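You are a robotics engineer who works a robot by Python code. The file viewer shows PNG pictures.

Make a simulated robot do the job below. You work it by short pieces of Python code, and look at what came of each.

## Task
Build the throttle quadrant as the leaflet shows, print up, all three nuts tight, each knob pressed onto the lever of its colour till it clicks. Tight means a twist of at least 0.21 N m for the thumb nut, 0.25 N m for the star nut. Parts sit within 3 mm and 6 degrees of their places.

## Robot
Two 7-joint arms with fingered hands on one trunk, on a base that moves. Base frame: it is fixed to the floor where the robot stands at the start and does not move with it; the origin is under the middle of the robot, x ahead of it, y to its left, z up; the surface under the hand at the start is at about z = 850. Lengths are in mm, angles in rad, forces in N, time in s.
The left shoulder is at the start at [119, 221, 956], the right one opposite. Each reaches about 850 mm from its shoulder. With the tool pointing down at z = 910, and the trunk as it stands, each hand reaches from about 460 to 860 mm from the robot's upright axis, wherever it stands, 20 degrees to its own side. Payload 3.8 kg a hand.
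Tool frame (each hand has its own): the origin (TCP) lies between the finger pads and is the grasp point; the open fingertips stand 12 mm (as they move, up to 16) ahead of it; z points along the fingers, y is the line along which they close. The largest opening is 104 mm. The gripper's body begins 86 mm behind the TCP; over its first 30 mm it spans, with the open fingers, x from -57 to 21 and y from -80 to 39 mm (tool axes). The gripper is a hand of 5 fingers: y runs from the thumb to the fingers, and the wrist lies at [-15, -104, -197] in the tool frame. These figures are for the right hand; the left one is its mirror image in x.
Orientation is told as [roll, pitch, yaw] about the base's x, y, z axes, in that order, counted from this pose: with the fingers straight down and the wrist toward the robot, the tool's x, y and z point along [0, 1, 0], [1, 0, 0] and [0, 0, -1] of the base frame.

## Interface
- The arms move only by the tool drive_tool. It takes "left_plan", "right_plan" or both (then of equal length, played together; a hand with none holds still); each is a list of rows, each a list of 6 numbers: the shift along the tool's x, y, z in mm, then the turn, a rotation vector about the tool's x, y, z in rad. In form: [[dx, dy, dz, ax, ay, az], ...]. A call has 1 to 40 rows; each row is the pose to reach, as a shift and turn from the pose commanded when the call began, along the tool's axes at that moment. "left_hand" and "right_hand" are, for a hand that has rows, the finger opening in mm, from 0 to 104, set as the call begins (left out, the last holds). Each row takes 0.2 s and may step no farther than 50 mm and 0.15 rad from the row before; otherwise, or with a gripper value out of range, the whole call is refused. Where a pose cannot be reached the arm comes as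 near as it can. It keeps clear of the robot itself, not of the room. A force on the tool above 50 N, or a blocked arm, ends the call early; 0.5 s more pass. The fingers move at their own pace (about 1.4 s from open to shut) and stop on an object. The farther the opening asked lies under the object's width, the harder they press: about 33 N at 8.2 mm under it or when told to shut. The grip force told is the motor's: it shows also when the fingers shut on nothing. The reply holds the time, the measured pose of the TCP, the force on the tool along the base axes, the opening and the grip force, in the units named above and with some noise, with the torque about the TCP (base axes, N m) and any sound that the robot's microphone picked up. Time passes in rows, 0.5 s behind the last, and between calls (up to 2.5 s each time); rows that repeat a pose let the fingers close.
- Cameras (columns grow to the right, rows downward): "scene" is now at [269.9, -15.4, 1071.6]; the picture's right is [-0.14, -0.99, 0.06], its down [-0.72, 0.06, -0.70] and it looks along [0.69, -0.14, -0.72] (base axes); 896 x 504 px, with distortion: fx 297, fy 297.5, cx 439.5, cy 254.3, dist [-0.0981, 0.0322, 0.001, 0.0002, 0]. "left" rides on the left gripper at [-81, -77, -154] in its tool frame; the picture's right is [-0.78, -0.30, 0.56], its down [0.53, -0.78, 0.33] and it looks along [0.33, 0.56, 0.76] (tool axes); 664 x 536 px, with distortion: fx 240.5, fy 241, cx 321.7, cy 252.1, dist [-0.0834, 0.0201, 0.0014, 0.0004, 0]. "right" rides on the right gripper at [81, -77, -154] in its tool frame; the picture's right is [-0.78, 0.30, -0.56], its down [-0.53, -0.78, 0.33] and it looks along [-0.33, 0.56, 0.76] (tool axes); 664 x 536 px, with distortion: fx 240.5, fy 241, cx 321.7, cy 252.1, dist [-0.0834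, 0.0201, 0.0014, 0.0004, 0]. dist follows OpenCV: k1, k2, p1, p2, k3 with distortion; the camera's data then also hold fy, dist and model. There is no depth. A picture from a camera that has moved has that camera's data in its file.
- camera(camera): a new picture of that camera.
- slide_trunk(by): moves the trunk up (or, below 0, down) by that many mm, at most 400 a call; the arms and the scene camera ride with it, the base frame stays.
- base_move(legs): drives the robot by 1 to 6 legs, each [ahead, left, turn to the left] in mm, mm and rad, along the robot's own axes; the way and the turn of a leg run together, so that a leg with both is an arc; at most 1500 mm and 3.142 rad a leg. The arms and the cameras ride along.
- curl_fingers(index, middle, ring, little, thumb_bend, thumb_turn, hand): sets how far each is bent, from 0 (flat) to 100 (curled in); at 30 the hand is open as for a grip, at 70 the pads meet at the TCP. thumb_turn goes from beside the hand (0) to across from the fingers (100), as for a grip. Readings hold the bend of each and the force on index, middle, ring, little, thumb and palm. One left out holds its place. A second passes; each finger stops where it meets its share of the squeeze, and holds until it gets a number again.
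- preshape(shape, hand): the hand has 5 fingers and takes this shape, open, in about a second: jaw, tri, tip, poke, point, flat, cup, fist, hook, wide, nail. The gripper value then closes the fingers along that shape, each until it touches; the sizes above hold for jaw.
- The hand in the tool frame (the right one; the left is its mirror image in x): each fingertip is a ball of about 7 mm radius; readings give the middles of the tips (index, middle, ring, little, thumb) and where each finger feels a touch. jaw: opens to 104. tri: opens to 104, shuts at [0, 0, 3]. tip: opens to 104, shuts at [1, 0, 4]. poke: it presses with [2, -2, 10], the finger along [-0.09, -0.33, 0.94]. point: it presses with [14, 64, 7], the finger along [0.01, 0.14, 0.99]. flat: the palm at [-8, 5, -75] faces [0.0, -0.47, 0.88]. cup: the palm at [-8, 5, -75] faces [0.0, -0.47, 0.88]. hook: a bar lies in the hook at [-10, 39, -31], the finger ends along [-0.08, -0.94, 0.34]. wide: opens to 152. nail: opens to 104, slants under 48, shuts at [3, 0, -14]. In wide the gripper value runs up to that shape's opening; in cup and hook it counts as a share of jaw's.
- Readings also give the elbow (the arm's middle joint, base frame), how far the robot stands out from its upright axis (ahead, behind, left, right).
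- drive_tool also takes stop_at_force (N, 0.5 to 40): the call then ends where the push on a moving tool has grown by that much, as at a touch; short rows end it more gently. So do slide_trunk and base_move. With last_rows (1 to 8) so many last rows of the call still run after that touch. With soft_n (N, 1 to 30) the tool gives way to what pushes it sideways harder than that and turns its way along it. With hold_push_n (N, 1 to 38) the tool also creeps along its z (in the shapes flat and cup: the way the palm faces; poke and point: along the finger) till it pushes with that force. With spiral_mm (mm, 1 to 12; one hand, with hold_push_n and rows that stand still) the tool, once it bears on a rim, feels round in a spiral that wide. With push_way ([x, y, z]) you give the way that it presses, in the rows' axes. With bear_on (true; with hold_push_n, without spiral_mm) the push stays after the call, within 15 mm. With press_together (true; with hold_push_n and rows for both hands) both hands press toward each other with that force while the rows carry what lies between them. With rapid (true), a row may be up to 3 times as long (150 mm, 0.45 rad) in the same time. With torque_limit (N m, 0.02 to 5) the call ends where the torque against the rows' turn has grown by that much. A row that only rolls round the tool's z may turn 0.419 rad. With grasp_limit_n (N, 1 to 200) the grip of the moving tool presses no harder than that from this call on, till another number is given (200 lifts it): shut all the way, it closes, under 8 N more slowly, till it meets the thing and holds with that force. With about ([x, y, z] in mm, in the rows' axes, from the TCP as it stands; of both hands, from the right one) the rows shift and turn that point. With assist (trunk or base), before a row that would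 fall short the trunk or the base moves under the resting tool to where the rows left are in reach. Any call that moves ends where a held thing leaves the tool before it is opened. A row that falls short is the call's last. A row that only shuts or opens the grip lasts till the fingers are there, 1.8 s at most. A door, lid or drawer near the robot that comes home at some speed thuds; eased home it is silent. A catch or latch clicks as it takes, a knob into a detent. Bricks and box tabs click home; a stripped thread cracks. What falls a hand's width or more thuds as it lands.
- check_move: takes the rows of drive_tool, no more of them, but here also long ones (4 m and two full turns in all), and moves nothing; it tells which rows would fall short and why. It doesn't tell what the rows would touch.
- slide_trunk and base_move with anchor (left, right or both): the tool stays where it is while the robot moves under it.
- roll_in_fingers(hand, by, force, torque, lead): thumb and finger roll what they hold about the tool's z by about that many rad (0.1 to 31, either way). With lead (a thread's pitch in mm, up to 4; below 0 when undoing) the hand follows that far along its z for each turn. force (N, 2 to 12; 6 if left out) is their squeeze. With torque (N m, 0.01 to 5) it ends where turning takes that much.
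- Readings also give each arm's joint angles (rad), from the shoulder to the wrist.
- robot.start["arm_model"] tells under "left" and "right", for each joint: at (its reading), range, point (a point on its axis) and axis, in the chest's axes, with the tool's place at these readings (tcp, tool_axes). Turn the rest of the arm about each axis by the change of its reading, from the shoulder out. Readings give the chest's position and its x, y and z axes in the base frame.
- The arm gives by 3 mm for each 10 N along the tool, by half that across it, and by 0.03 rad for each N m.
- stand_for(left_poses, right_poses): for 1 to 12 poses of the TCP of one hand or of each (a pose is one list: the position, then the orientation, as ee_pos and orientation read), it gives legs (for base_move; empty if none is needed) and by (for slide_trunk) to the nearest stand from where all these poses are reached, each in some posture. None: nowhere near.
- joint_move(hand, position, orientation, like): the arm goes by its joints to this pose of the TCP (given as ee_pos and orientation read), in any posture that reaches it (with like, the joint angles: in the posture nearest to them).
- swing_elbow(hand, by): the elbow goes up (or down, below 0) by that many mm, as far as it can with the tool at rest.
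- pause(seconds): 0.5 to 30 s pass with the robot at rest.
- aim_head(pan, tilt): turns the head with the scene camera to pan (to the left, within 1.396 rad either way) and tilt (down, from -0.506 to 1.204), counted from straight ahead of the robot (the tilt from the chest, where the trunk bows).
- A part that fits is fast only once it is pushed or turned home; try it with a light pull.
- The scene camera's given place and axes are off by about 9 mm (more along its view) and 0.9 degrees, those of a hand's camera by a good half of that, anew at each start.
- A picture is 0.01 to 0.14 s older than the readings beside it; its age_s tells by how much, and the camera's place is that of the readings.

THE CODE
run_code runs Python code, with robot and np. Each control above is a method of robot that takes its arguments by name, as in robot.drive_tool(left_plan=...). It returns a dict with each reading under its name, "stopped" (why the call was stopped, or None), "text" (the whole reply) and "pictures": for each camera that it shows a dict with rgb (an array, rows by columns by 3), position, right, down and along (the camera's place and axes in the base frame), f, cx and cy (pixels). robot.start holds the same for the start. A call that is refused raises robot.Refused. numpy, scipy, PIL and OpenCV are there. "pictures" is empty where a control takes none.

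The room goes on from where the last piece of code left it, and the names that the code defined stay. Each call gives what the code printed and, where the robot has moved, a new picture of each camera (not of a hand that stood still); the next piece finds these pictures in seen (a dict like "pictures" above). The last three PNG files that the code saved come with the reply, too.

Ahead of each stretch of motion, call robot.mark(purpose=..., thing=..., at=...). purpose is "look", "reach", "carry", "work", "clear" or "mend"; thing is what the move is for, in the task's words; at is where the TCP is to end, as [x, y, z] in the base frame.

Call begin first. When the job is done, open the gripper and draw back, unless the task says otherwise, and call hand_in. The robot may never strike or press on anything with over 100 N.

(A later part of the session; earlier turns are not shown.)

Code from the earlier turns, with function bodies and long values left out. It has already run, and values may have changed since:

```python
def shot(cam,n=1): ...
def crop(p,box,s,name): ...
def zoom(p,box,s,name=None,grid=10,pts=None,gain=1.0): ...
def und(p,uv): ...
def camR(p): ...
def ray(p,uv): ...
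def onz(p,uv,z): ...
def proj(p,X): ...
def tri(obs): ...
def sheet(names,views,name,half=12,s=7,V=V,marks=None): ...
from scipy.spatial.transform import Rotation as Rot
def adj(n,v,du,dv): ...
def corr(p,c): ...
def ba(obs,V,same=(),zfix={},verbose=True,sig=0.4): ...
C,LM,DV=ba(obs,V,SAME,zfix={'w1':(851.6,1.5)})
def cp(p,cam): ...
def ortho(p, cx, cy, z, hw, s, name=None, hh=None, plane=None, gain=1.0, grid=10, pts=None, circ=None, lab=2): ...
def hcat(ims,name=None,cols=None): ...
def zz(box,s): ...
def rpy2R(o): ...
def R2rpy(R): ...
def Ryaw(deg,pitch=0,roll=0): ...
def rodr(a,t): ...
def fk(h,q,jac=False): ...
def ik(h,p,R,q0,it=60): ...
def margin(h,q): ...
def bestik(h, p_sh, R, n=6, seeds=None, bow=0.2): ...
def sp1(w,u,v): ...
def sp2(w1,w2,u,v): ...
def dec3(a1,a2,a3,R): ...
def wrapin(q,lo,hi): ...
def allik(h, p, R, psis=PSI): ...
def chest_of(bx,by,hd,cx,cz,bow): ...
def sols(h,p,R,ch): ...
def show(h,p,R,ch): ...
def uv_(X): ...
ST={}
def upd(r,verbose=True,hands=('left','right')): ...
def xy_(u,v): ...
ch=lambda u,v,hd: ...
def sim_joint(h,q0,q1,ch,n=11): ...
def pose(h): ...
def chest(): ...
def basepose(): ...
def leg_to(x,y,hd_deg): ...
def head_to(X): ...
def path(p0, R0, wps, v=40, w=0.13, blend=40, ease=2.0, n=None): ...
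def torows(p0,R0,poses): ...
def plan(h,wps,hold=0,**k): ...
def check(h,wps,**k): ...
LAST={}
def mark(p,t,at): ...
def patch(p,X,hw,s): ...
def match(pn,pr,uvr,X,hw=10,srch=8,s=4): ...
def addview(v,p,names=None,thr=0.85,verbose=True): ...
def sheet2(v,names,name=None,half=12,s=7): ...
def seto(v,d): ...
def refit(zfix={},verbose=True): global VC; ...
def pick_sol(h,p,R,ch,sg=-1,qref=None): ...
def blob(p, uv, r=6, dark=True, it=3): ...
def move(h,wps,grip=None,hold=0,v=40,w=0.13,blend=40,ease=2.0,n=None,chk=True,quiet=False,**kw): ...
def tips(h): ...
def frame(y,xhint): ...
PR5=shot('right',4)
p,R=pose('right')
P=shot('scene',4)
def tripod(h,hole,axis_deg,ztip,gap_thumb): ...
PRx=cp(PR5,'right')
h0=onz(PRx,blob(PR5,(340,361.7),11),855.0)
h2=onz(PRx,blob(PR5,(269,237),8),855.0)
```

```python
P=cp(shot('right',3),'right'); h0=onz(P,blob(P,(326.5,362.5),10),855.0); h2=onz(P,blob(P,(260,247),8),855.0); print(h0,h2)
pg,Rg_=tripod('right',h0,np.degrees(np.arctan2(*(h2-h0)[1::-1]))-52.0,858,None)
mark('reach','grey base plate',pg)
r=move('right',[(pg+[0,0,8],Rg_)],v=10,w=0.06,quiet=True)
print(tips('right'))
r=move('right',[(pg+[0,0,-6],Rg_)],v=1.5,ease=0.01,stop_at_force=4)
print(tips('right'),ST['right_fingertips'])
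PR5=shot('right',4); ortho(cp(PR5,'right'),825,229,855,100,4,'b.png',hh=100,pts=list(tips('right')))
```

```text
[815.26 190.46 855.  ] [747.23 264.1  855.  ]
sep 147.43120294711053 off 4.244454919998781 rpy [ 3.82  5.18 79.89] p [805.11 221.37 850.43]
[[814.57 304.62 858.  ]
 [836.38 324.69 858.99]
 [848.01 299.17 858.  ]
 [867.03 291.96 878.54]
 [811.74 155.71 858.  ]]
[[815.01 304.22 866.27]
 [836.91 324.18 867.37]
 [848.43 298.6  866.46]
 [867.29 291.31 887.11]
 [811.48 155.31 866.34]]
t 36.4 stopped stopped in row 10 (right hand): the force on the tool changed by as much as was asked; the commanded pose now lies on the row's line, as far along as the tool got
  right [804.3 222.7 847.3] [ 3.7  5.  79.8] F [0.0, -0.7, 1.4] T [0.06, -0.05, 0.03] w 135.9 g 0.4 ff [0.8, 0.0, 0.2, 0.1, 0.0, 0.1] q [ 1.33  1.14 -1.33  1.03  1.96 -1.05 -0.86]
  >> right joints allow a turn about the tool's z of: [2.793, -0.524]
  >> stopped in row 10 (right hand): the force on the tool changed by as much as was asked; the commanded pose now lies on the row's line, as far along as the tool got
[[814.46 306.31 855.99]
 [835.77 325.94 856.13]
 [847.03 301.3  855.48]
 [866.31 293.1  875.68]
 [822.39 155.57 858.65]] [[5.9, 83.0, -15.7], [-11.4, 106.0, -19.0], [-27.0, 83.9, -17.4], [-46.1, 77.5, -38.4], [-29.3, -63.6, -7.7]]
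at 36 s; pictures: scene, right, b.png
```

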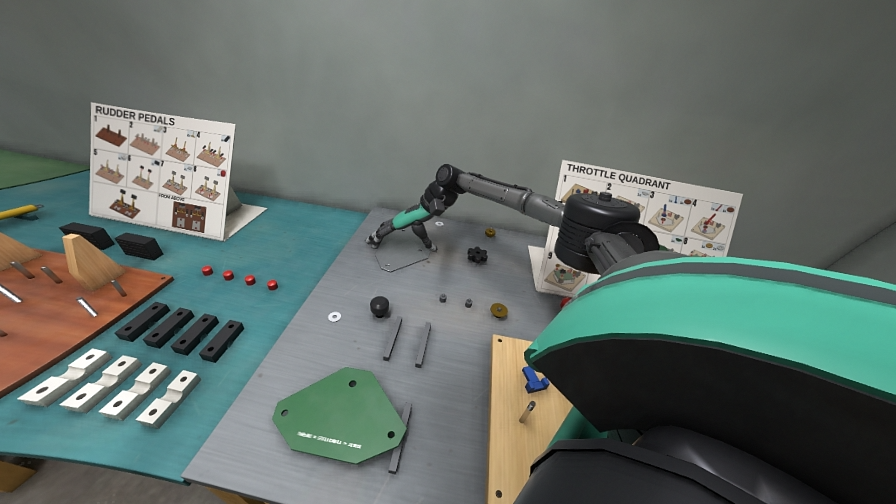

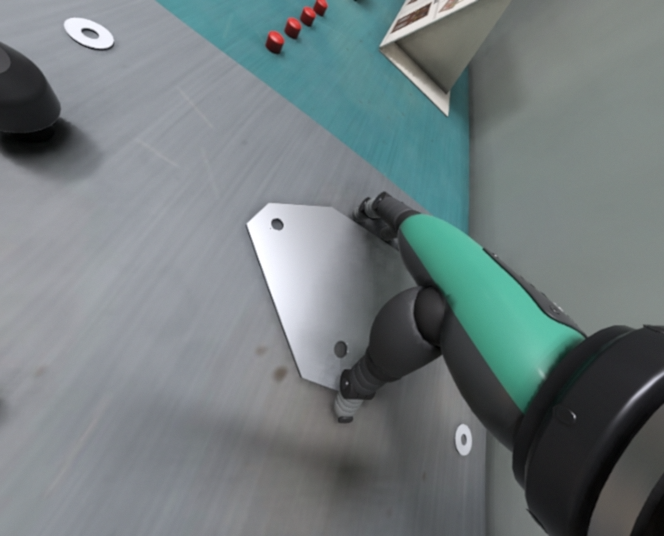

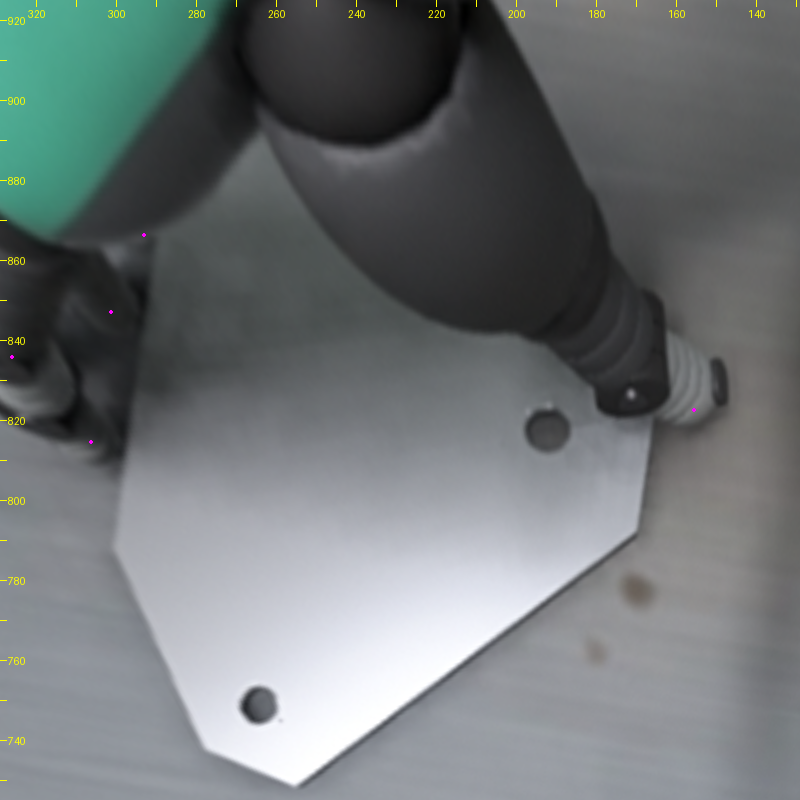

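```python
mark('reach','grey base plate',ST['right_ee_pos'])
r=upd(robot.curl_fingers(hand='right',thumb_bend=42),hands=('right',))
print(ST['right_bend'],ST['right_fingertips']); print(tips('right'))
PR5=shot('right',4); ortho(cp(PR5,'right'),825,229,853,100,4,'b.png',hh=100,pts=list(tips('right')))
P=shot('scene',4); zoom(P,(355,180,465,280),8,'a.png',gain=1.5)
```

```text
t 37.6 stopped None
  right [804.4 221.5 850.6] [ 3.5  4.7 79.6] F [-0.3, -0.8, 7.4] T [0.03, -0.11, -0.05] w 119.2 g 3.8 ff [2.3, 0.1, 0.2, 0.0, 4.4, 0.1] q [ 1.33  1.14 -1.33  1.03  1.96 -1.04 -0.86]
[14.0, 0.0, 12.0, 0.0, 12.0, 100.0] [[5.9, 83.0, -15.7], [-11.4, 106.0, -19.0], [-27.2, 84.2, -18.1], [-46.1, 77.5, -38.4], [-31.1, -45.2, -3.2]]
[[814.66 305.05 859.78]
 [836.   324.64 860.13]
 [847.52 300.29 860.06]
 [866.38 291.65 879.65]
 [827.05 171.67 855.6 ]]
at 38 s; pictures: scene, right, b.png, a.png
```

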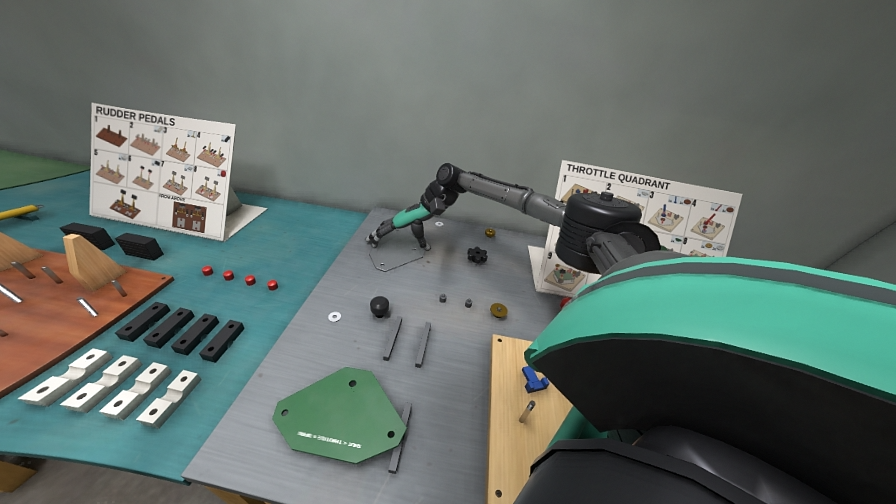

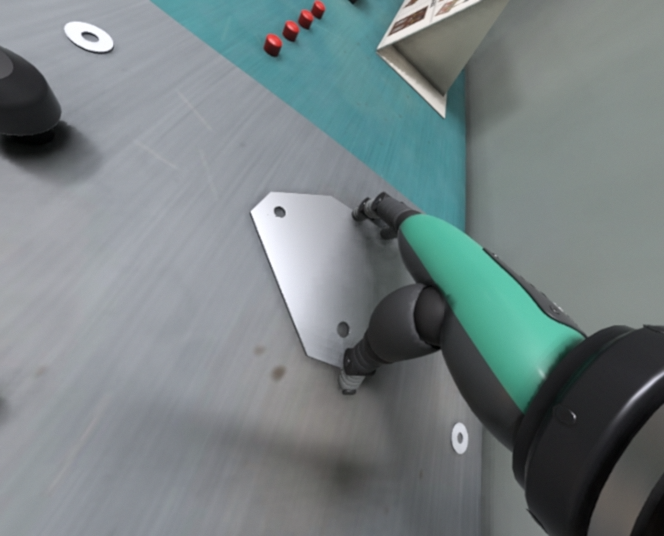

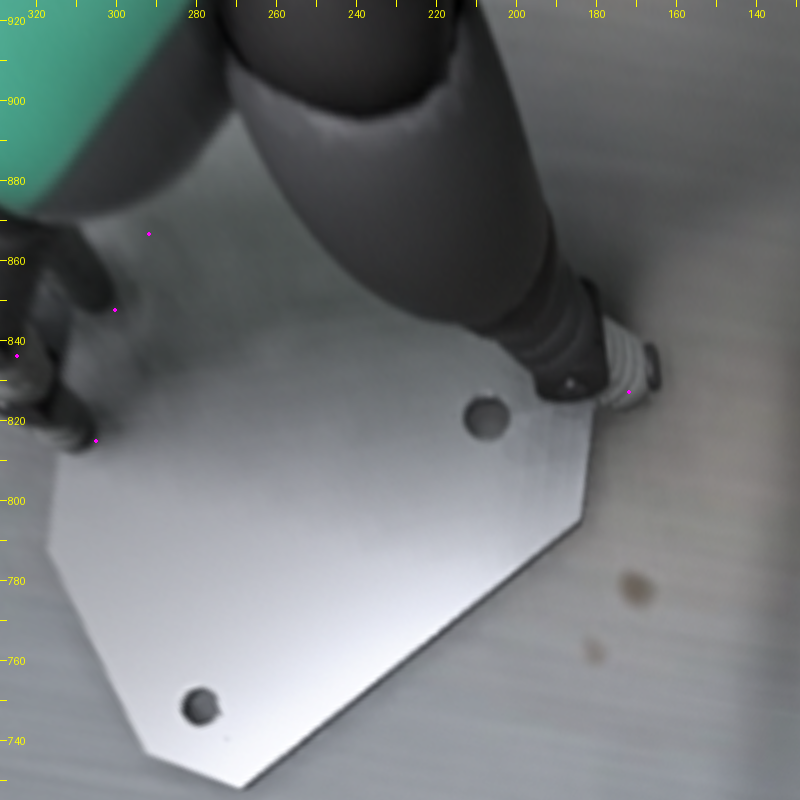

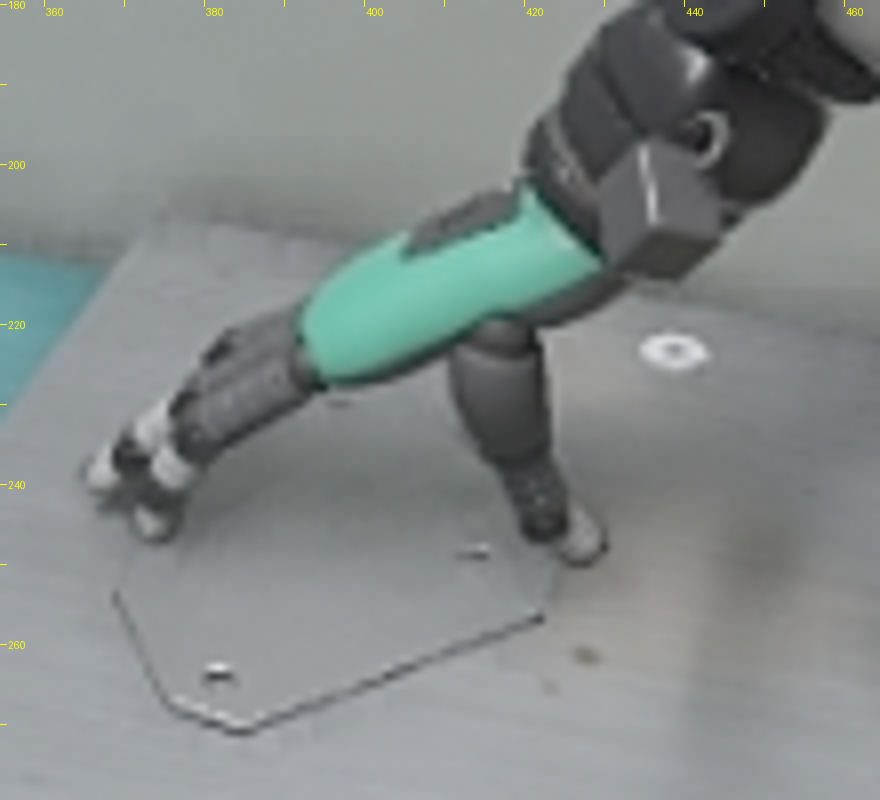

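```python
p,R=pose('right')
mark('mend','grey base plate',[815,243,872])
r=move('right',[(p+[0,0,10],R),(np.array([818,243,872.]),Ryaw(82))],v=10,w=0.05,quiet=True)
r=upd(robot.preshape(shape='wide',hand='right'),False)
r=move('right',[(pose('right')[0]+[0,0,-2],None)],grip=135,hold=3)
print(ST['right_bend'],ST['right_fingertips']); print(tips('right'))
PR5=shot('right',4); ortho(cp(PR5,'right'),825,240,853,100,4,'b.png',hh=100,pts=list(tips('right')))
P=shot('scene',4); zoom(P,(355,170,465,280),8,'a.png',gain=1.5)
```

```text
t 40.9 stopped None
  right [806.7 225.4 857.5] [ 3.3  3.  79.4] F [-0.1, 1.1, 14.6] T [0.84, -0.12, 0.04] w 141.6 g 30.3 ff [12.5, 0.4, 0.0, 0.0, 4.3, 0.1] q [ 1.32  1.15 -1.32  1.04  1.98 -1.03 -0.87]
  >> right joints allow a turn about the tool's z of: [2.793, -0.349]
[24.0, 22.0, 19.0, 12.0, 10.0, 100.0] [[6.1, 70.3, -6.0], [-11.0, 72.9, -9.9], [-28.4, 75.2, -10.2], [-44.3, 70.4, -29.9], [0.9, -49.2, 3.4]]
[[814.01 295.79 860.18]
 [831.51 295.31 862.96]
 [849.02 294.34 862.15]
 [865.03 287.46 881.13]
 [796.57 177.13 856.72]]
at 41 s; pictures: scene, right, b.png, a.png
```

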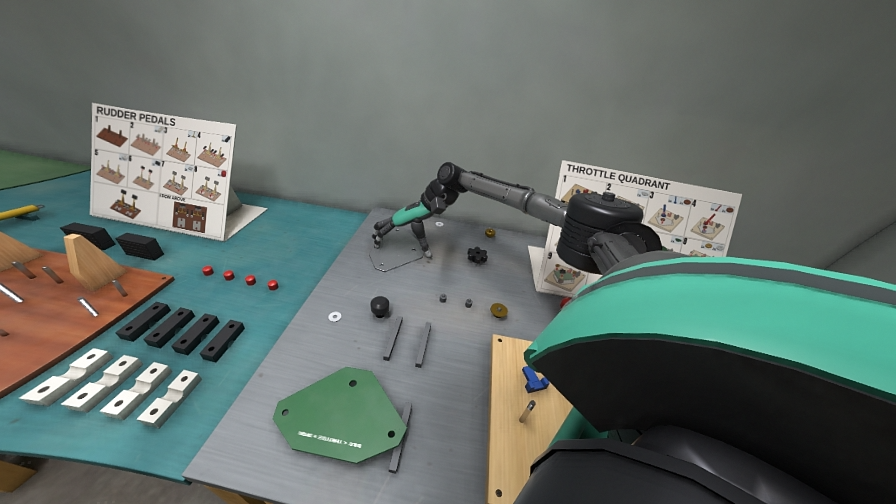

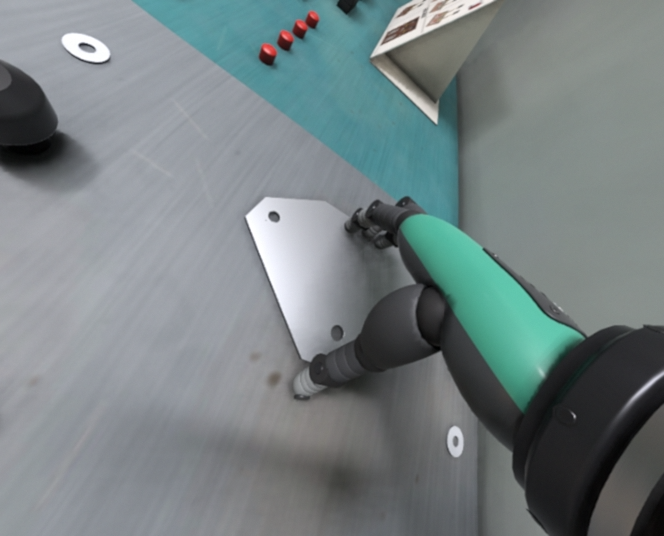

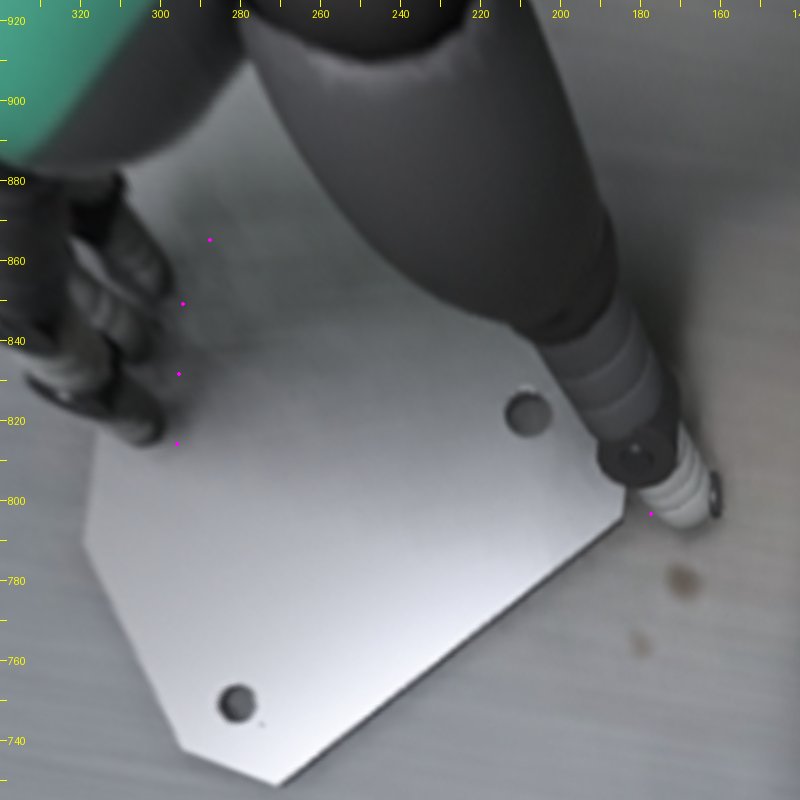

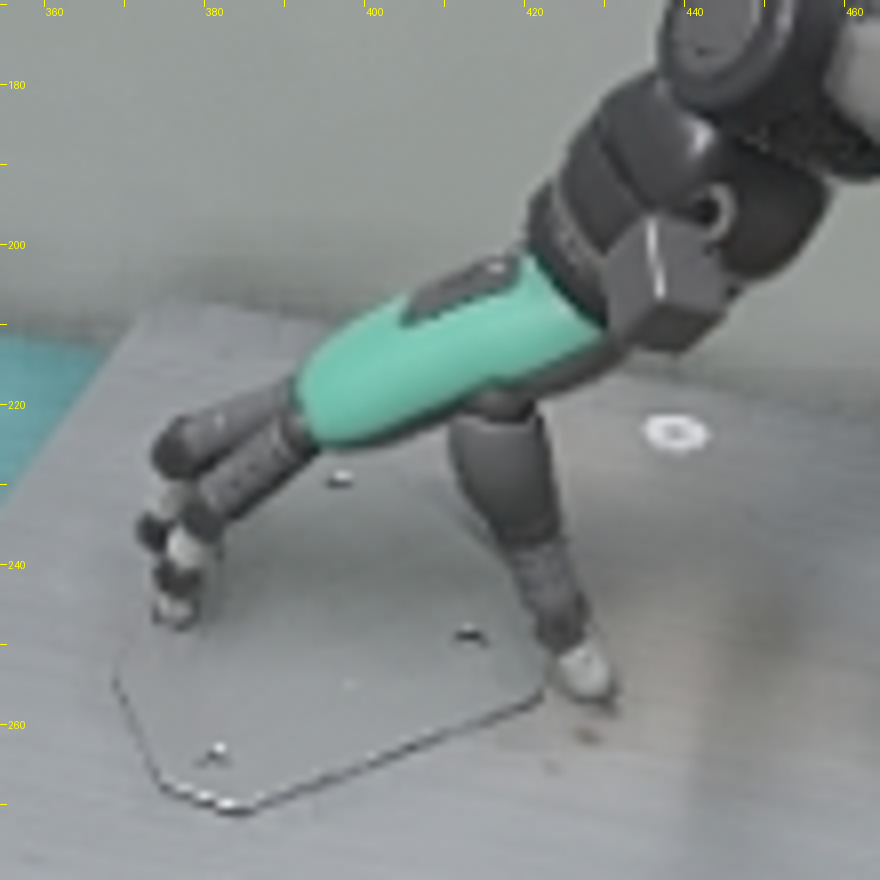

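```python
def move(h,wps,grip=None,hold=0,v=40,w=0.13,blend=40,ease=2.0,n=None,chk=True,quiet=False,may_stop=False,**kw):
    rows=plan(h,wps,hold,v=v,w=w,blend=blend,ease=ease,n=n)
    if chk:
        t=robot.check_move(**{h+'_plan':rows})['text']
        if not t.startswith('every row is in reach'): raise RuntimeError(t)
    a={h+'_plan':rows}
    if grip is not None: a[h+'_hand']=float(grip)
    r=robot.drive_tool(**a,**kw); LAST['r']=r
    upd(r,(not quiet) or bool(r['stopped']),(h,))
    if r['stopped'] and not (may_stop or 'stop_at_force' in kw or 'torque_limit' in kw or 'spiral_mm' in kw): raise RuntimeError('unplanned stop')
    return r
def upd(r,verbose=True,hands=('left','right')):
    for k,v in r.items():
        if k not in('pictures','text'): ST[k]=v
    if verbose:
        for h in hands:
            print(f"t{r.get('t')}",h,np.array(r[h+'_ee_pos']),np.degrees(r[h+'_orientation']).round(1),'F',r[h+'_ft_force'],'T',r[h+'_wrist_torque'],'w',r[h+'_gripper_width'],'g',r[h+'_grip_force'],'ff',r[h+'_finger forces'],'q',np.round(r[h+'_joint angles'],2))
    known=('t:','trunk travel','robot x','stands out','chest ','head pan')
    std=('ee_pos','orientation','ft_force','wrist_torque','gripper_width','grip_force','shape','bend','finger forces','fingertips','joint angles','elbow')
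    for l in r['text'].split('\n'):
        if l.startswith(known) or any(l.startswith(f'{h}_{s}:') for h in('left','right') for s in std): continue
        if 'joints allow a turn' in l and not verbose: continue
        print('  >>',l)
    return r
print([l for l in LAST['r']['text'].split('\n') if l.startswith('right')])
p,R=pose('right')
mark('mend','grey base plate',[818,243,874])
r=move('right',[(p+[0,0,14],R),(np.array([818,243,874.]),Ryaw(82))],grip=143,v=10,w=0.05,hold=1)
print(ST['right_bend'],ST['right_fingertips']); print(tips('right'))
PR5=shot('right',4); ortho(cp(PR5,'right'),825,240,853,100,4,'b.png',hh=100,pts=list(tips('right')))
P=shot('scene',4); zoom(P,(355,170,465,280),8,'a.png',gain=1.5)
```

```text
['right_ee_pos: [806.7, 225.4, 857.5]', 'right_orientation: [0.057, 0.052, 1.386]', 'right_ft_force: [-0.1, 1.1, 14.6]', 'right_mean force: [0.48, 2.68, 8.07]', 'right_wrist_torque: [0.84, -0.12, 0.04]', 'right_gripper_width: 141.6', 'right_grip_force: 30.3', 'right_shape: wide', 'right_bend: [24.0, 22.0, 19.0, 12.0, 10.0, 100.0]', 'right_finger forces: [12.5, 0.4, 0.0, 0.0, 4.3, 0.1]', 'right_fingertips: [[6.1, 70.3, -6.0], [-11.0, 72.9, -9.9], [-28.4, 75.2, -10.2], [-44.3, 70.4, -29.9], [0.9, -49.2, 3.4]]', 'right_touch: [[8.2, 75.4, -1.0], [-14.8, 75.9, -0.7], -, -, [0.9, -43.8, 5.3]]', 'right_joint angles: [1.321, 1.148, -1.318, 1.044, 1.977, -1.031, -0.873]', 'right_elbow: [545.4, -48.2, 1111.1]', "right joints allow a turn about the tool's z of: [2.793, -0.349]"]
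t42.8 right [817.5 240.1 864.6] [ 0.6  1.9 82.3] F [0.4, 0.3, 0.8] T [-0.03, 0.01, 0.01] w 143.6 g 0.1 ff [0.0, 0.0, 0.1, 0.0, 0.0, 0.0] q [ 1.34  1.11 -1.3   1.01  1.95 -1.03 -0.93]
  >> right joints allow a turn about the tool's z of: [2.793, -0.349]
[18.0, 19.0, 16.0, 4.0, 0.0, 100.0] [[5.5, 78.4, -9.9], [-10.3, 78.6, -9.3], [-28.1, 79.1, -12.7], [-45.2, 75.7, -33.6], [0.0, -79.2, -11.3]]
[[822.65 318.81 871.88]
 [838.32 316.88 871.12]
 [856.08 315.1  874.32]
 [872.87 310.12 895.15]
 [807.1  162.02 878.59]]
at 43 s; pictures: scene, right, b.png, a.png
```

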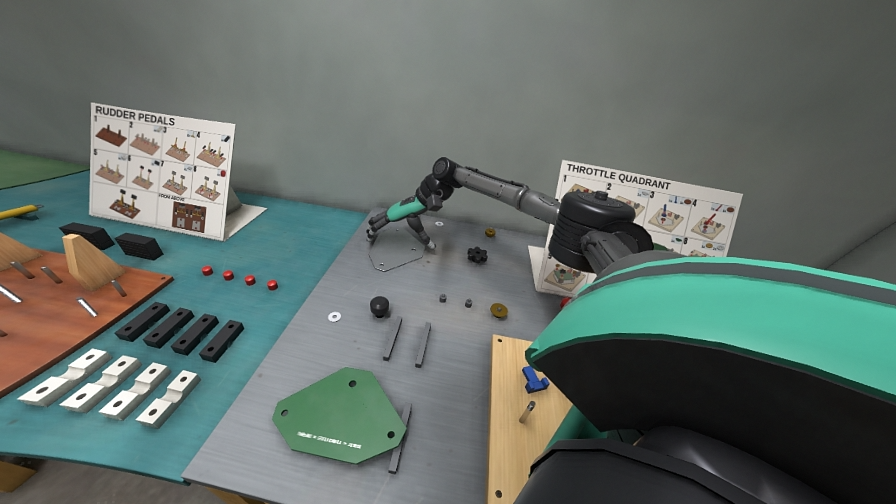

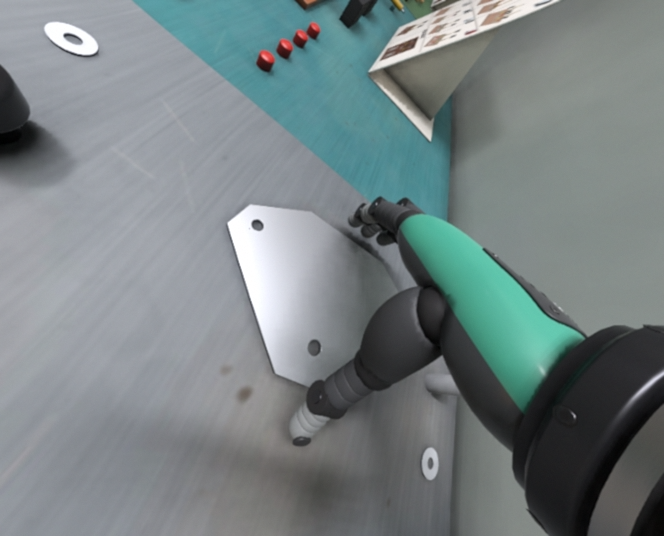

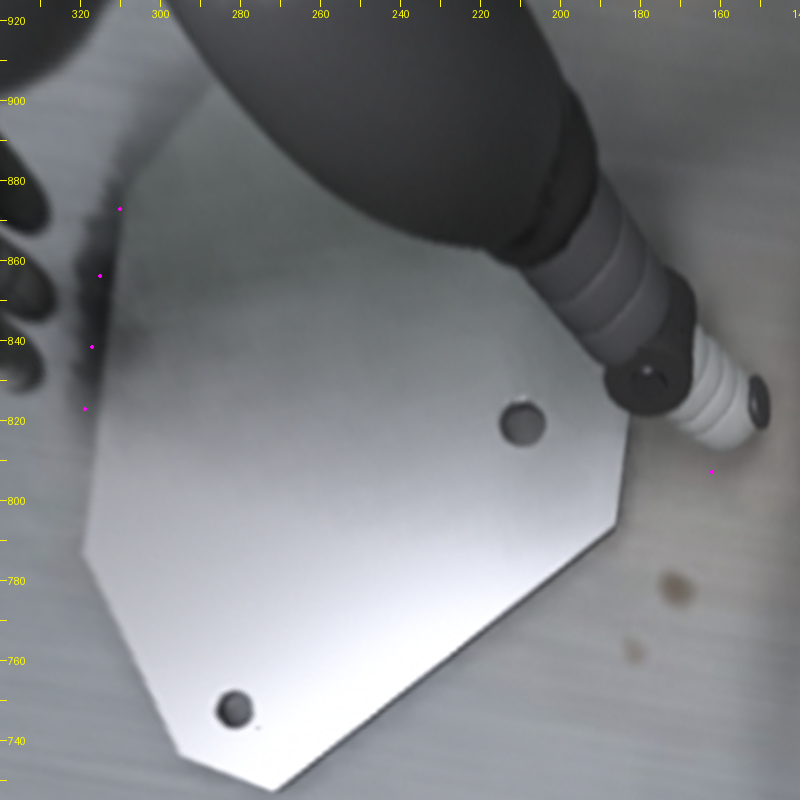

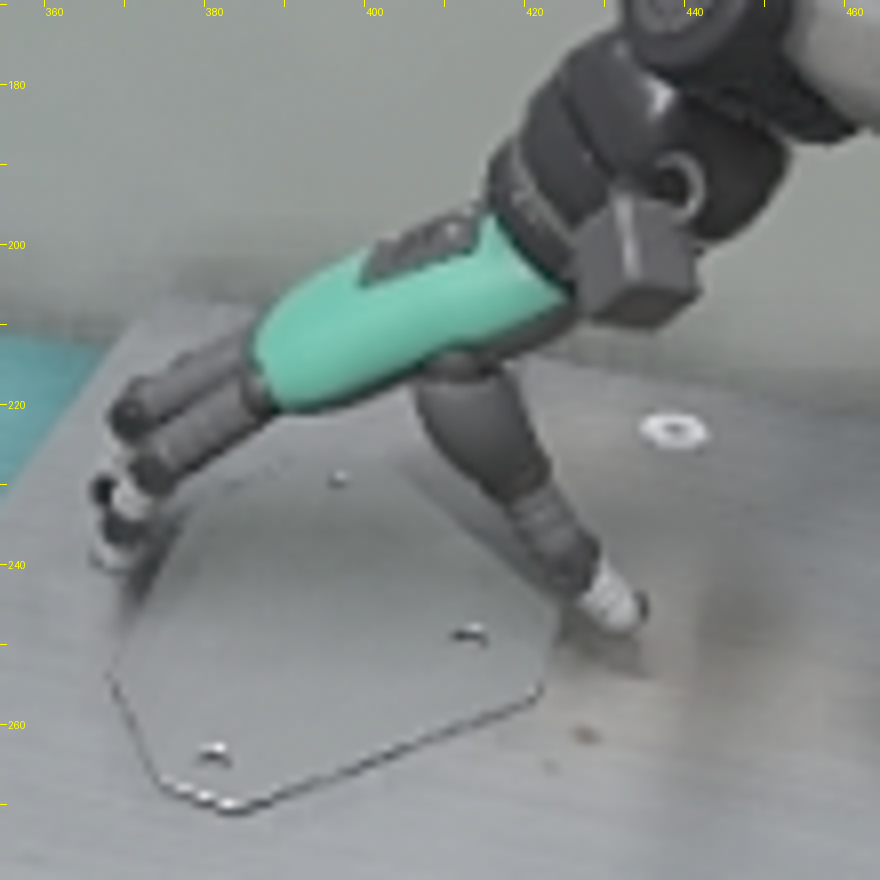

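```python
ZF={'gh0':(853.2,0.3)}
refit(ZF)
P=cp(PR5,'right'); h0=onz(P,blob(P,(314,347.5),11),853.2); h2=onz(P,blob(P,(257.5,224.5),8),853.2); print(h0,h2,np.linalg.norm(h0-h2),np.degrees(np.arctan2(*(h2-h0)[1::-1]))-52.0)
print(np.linalg.norm((LM['stC']-LM['stL'])[:2]),np.linalg.norm((LM['stC']-LM['stR'])[:2]),np.linalg.norm((LM['stR']-LM['stL'])[:2]))
```

```text
scene [-0.5  4.6 -6.7] [-0.23  0.61 -0.8 ] sd [0.4 0.5 0.4]
left [ 3.1 -1.9  6.3] [-0.37  0.39  0.11] sd [1.4 1.  0.7]
right [-5.9 -4.8  8.5] [-0.15  0.16  0.08] sd [0.9 0.9 0.6]
L0 rms 0.17 max sp2 0.5 [ 0. -0.  0.] [-0.01  0.01  0.  ]
R0 rms 0.23 max tn1 0.7 [-0.3 -0.3 -0. ] [ 0.04 -0.06  0.  ]
R2 rms 0.28 max star 0.5 [ 0.  -0.1 -0.2] [-0.03  0.02  0.01]
R3 rms 0.23 max gh1 0.4 [-0.   0.1  0.3] [0.02 0.   0.01]
R4 rms 0.16 max gh0 0.3 [ 0.3  0.2 -0. ] [-0.03  0.03 -0.01]
S0 rms 0.16 max stC 0.5 [-0.   0.2  0. ] [ 0.02  0.   -0.02]
S1 rms 0.12 max tn2 0.3 [ 0.1 -0.  -0.4] [-0.   -0.01  0.  ]
S2 rms 0.14 max stC 0.4 [ 0.2 -0.4  0.3] [-0.01  0.01 -0.  ]
S3 rms 0.16 max sp2 0.3 [-0.3  0.3 -0.2] [ 0.03 -0.01  0.02]
S4 rms 0.13 max blkH 0.3 [ 0.  -0.1  0.3] [-0.   -0.01  0.  ]
S5 rms 0.18 max gold 0.5 [ 0.   0.1 -0. ] [-0.03  0.01 -0.01]
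scrFL [541.7  34.8 869. ] [0.6 0.6 0.6]
scrFR [ 504.5 -186.1  869. ] [0.7 0.7 0.6]
scrNL [307.8  73.9 869. ] [0.4 0.5 0.6]
scrNR [ 270.6 -146.9  869. ] [0.4 0.5 0.6]
w1 [585.8 344.9 851. ] [0.7 0.8 0.5]
w2 [963.6 140.8 850.9] [1.2 0.9 0.6]
sp2 [964.3 207.7 883.4] [1.7 1.1 0.7]
sp1 [ 579.3 -338.4  883.5] [0.9 0.9 0.7]
tn2 [925.6  -4.9 865.5] [1.2 1.  0.7]
tn1 [ 586.9 -408.2  865.6] [1.  1.1 0.7]
star [803.8  47.3 872.9] [0.9 0.8 0.6]
gh0 [816.4 189.6 853.4] [0.9 0.8 0.3]
gh1 [905.  237.6 853.5] [1.2 1.  0.4]
gh2 [749.  263.5 853.5] [0.8 0.8 0.4]
ch0 [446.9 280.2 862.2] [0.6 0.7 0.6]
ch1 [372.7 212.4 869.8] [0.5 0.7 0.7]
ch2 [398.3 367.3 855.6] [0.8 1.2 1.1]
stC [323.9 -42.2 925.8] [0.7 0.4 1. ]
stL [398.3  25.3 923.5] [0.5 0.5 0.6]
stR [ 372.1 -130.6  923.4] [0.5 0.5 0.6]
redH [ 393.  -246.6  865.8] [0.6 0.7 0.7]
bluH [ 327.9 -235.8  865.8] [0.5 0.6 0.7]
blkH [ 257.8 -225.7  865.8] [0.5 0.7 0.7]
d1 [ 465.9 -253.7  865.7] [0.7 0.7 0.7]
d2 [ 454.7 -320.8  865.7] [0.7 0.8 0.7]
d3 [ 443.2 -387.8  865.7] [0.8 0.9 0.7]
d4 [ 431.9 -454.8  865.7] [0.8 1.1 0.7]
gold [623.7  21.1 863.7] [0.8 0.7 0.7]
[818.39 209.   853.2 ] [747.8  280.02 853.2 ] 100.13717748069881 82.82514850209705
100.43104718612001 100.7126538294714 158.1531753749573
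at 43 s; pictures: none, as the robot has not moved
```

```python
Rg_=Ryaw(82.8)@Rot.from_rotvec([0,np.radians(-1.0),0]).as_matrix()
pg=np.array([821.8,247.9,846.])
print(pg+np.array(ST['right_fingertips'])@Rg_.T)
mark('reach','grey base plate',pg)
r=move('right',[(pg+[0,0,7],Rg_)],v=8,w=0.04,quiet=True)
r=move('right',[(pg+[0,0,-5],Rg_)],v=1.5,ease=0.01,stop_at_force=3)
print(tips('right'))
def still(h,n,grip=None,quiet=False,**kw):
    a={h+'_plan':[[0.]*6]*n}
    if grip is not None: a[h+'_hand']=float(grip)
    r=robot.drive_tool(**a,**kw); LAST['r']=r; return upd(r,not quiet,(h,))
PR5=shot('right',4); ortho(cp(PR5,'right'),825,245,853.2,100,4,'b.png',hh=100,pts=list(tips('right')))
```

```text
[[826.   326.39 855.8 ]
 [841.71 324.61 855.48]
 [859.37 322.88 859.19]
 [875.54 317.41 880.38]
 [811.68 169.35 857.3 ]]
t45.9 right [821.7 247.3 847.8] [-1.1 -0.5 82.6] F [0.4, -0.3, 1.4] T [0.05, -0.01, 0.03] w 143.4 g 0.1 ff [0.1, 1.1, 0.0, 0.0, 0.2, 0.1] q [ 1.28  1.09 -1.27  0.98  1.98 -0.97 -1.  ]
  >> right_touch: [-, [-6.9, 82.9, -2.5], -, -, -]
  >> right joints allow a turn about the tool's z of: [2.793, -0.349]
  >> stopped in row 7 (right hand): the force on the tool changed by as much as was asked; the commanded pose now lies on the row's line, as far along as the tool got
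[[826.12 325.7  858.22]
 [841.82 323.87 857.92]
 [859.47 322.06 861.66]
 [875.57 316.37 882.86]
 [811.34 168.28 858.96]]
at 46 s; pictures: scene, right, b.png
```

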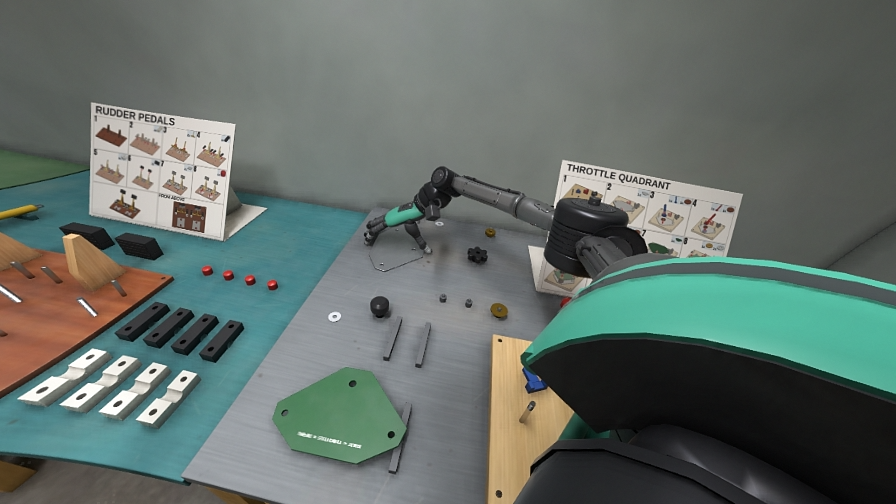

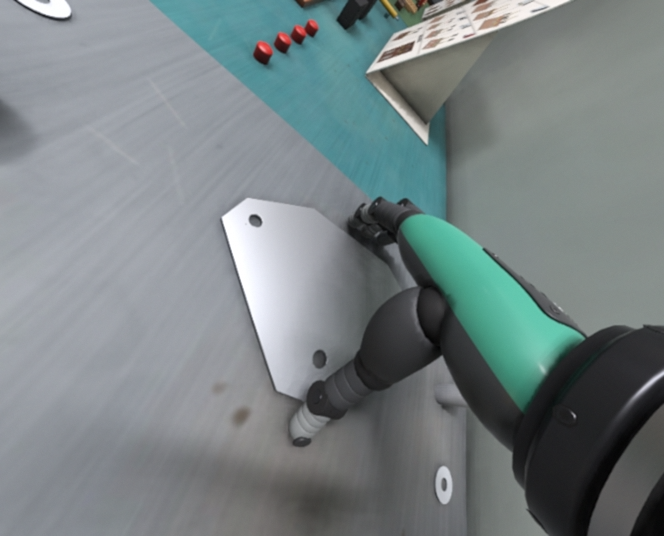

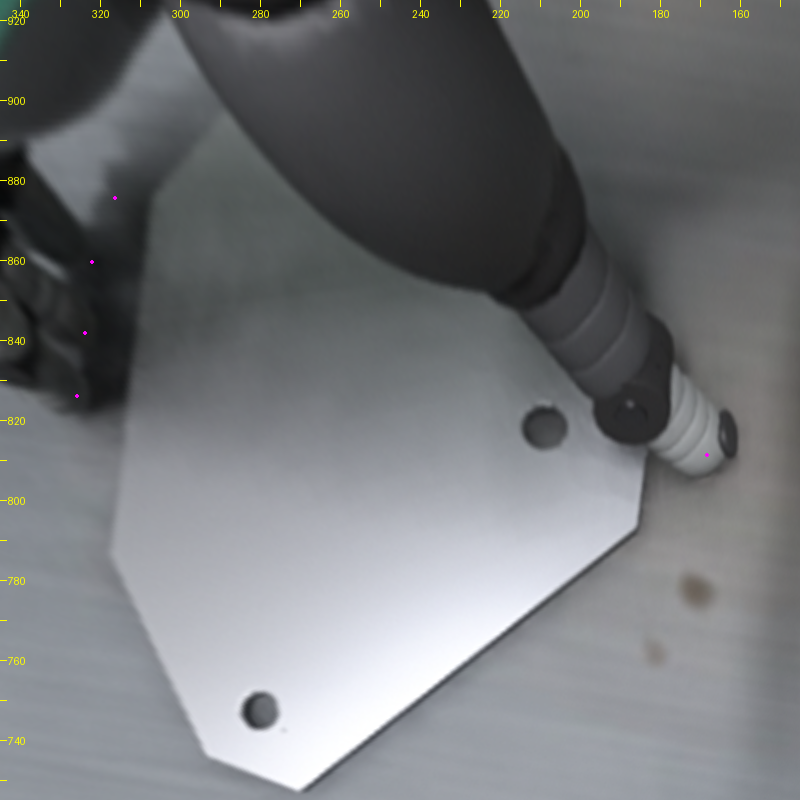

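```python
r=still('right',9,grip=116,hold_push_n=6)
print(ST['right_fingertips']); print(tips('right'))
PR5=shot('right',4); ortho(cp(PR5,'right'),825,245,853.2,100,4,'b.png',hh=100,pts=list(tips('right')))
P=shot('scene',4); zoom(P,(355,180,465,280),8,'a.png',gain=1.5)
```

```text
t48.4 right [822.8 249.7 855. ] [-1.3 -0.7 83. ] F [0.5, 2.4, 5.5] T [0.19, -0.03, 0.01] w 122.2 g 5.2 ff [4.4, 2.6, 1.4, 0.0, 3.6, 0.1] q [ 1.29  1.09 -1.26  0.98  1.98 -0.98 -1.  ]
  >> left_mean force: [0.06, 0.24, -0.12]
  >> right_mean force: [0.25, 1.92, 8.45]
  >> right_touch: [[6.2, 62.8, 2.3], [-7.0, 73.3, 6.4], [-27.0, 62.5, 1.8], -, [0.7, -68.8, 0.5]]
  >> right joints allow a turn about the tool's z of: [2.793, -0.349]
[[5.9, 65.1, -0.8], [-10.8, 69.0, -1.1], [-27.4, 64.1, -3.2], [-43.2, 57.7, -19.9], [-0.2, -70.7, -5.2]]
[[824.83 315.02 856.51]
 [841.87 316.86 857.24]
 [857.7  309.95 859.66]
 [872.19 301.51 876.64]
 [814.28 179.45 859.28]]
at 48 s; pictures: scene, right, b.png, a.png
```

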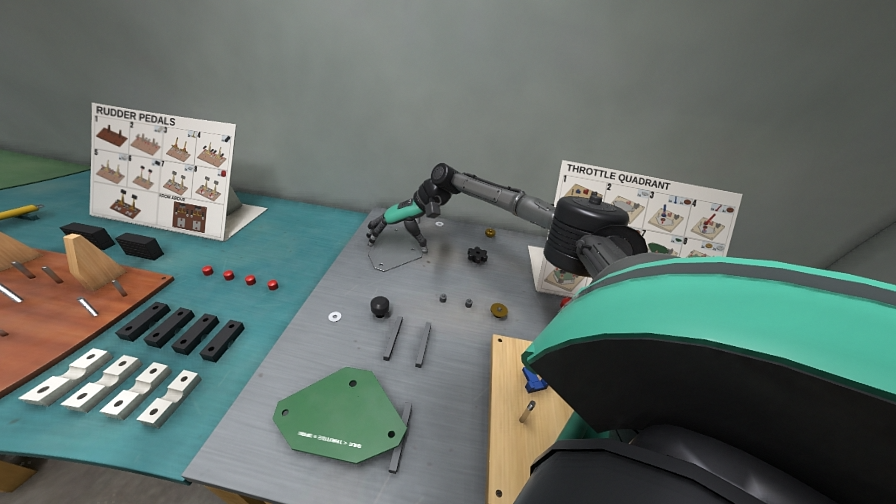

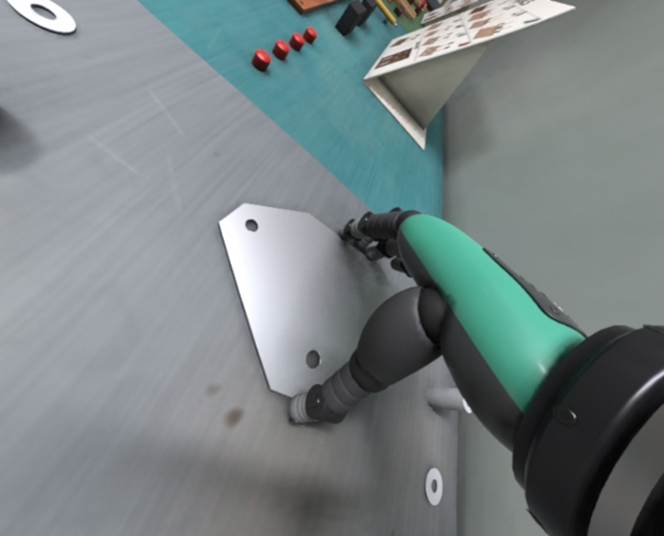

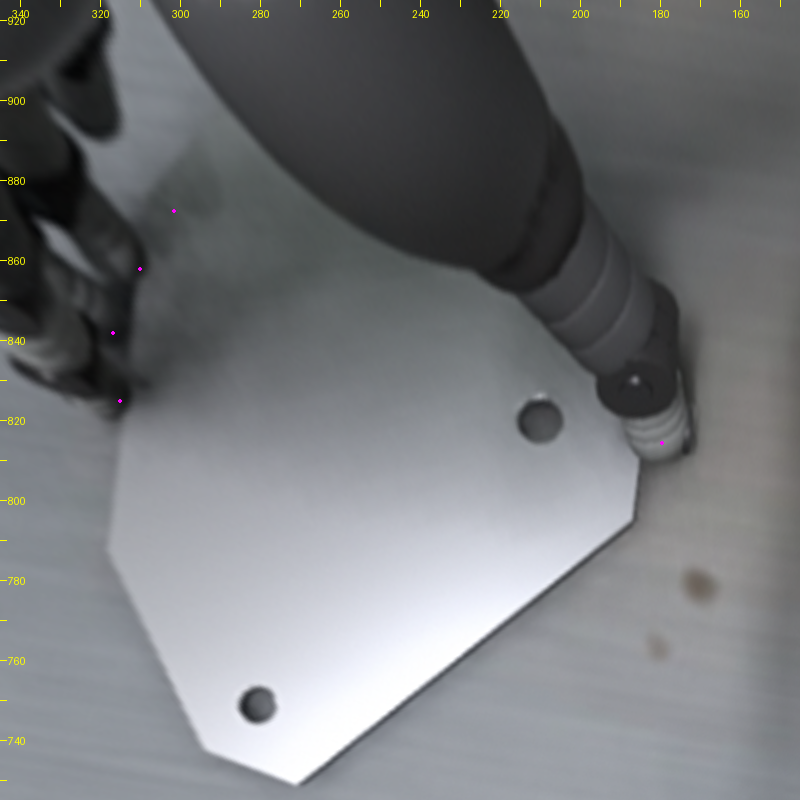

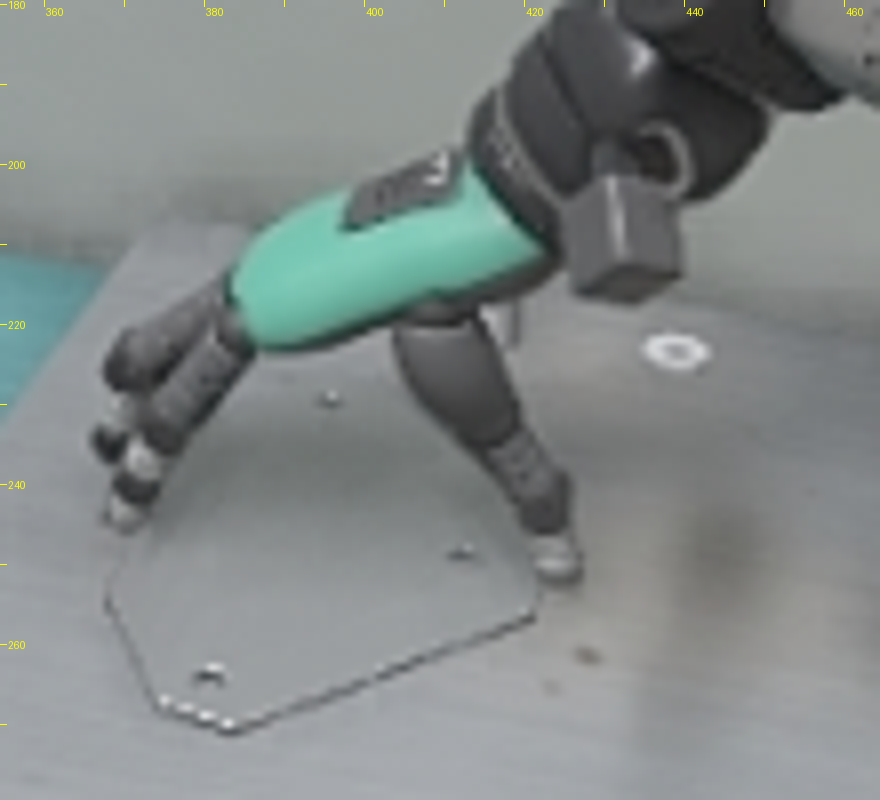

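```python
def rows_(h,rows,grip=None,quiet=False,**kw):
    a={h+'_plan':[[float(x) for x in r_] for r_ in rows]}
    if grip is not None: a[h+'_hand']=float(grip)
    r=robot.drive_tool(**a,**kw); LAST['r']=r; return upd(r,not quiet,(h,))
mark('mend','grey base plate',ST['right_ee_pos'])
th=np.radians(-1.4); ro=np.radians(1.0)
r=rows_('right',[[0,0,0,th*s,ro*s,0] for s in (.3,.6,1,1,1,1)],grip=137,hold_push_n=10)
print(ST['right_fingertips']); print(tips('right'))
PR5=shot('right',4); ortho(cp(PR5,'right'),825,245,853.2,100,4,'b.png',hh=100,pts=list(tips('right')))
```

```text
t50.1 right [822.8 248.  848.5] [-0.3 -1.3 82.9] F [-0.3, -2.2, 5.3] T [-0.27, 0.03, 0.04] w 138.2 g 10.5 ff [0.0, 0.6, 0.0, 0.1, 4.5, 0.0] q [ 1.27  1.08 -1.25  0.96  2.01 -0.99 -1.02]
  >> left_mean force: [0.16, 0.05, -0.21]
  >> right_mean force: [-0.14, -0.38, 1.67]
  >> right_touch: [-, [-7.2, 79.9, -0.3], -, -, [-0.1, -78.6, -3.3]]
  >> right joints allow a turn about the tool's z of: [2.793, -0.349]
[[6.3, 75.5, -8.2], [-10.8, 76.0, -6.6], [-27.3, 75.4, -10.4], [-42.3, 69.8, -29.1], [0.2, -78.1, -9.3]]
[[825.8  323.5  858.4 ]
 [842.85 321.92 856.9 ]
 [859.12 319.2  860.77]
 [873.16 311.37 879.41]
 [812.89 170.34 856.  ]]
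at 50 s; pictures: scene, right, b.png
```

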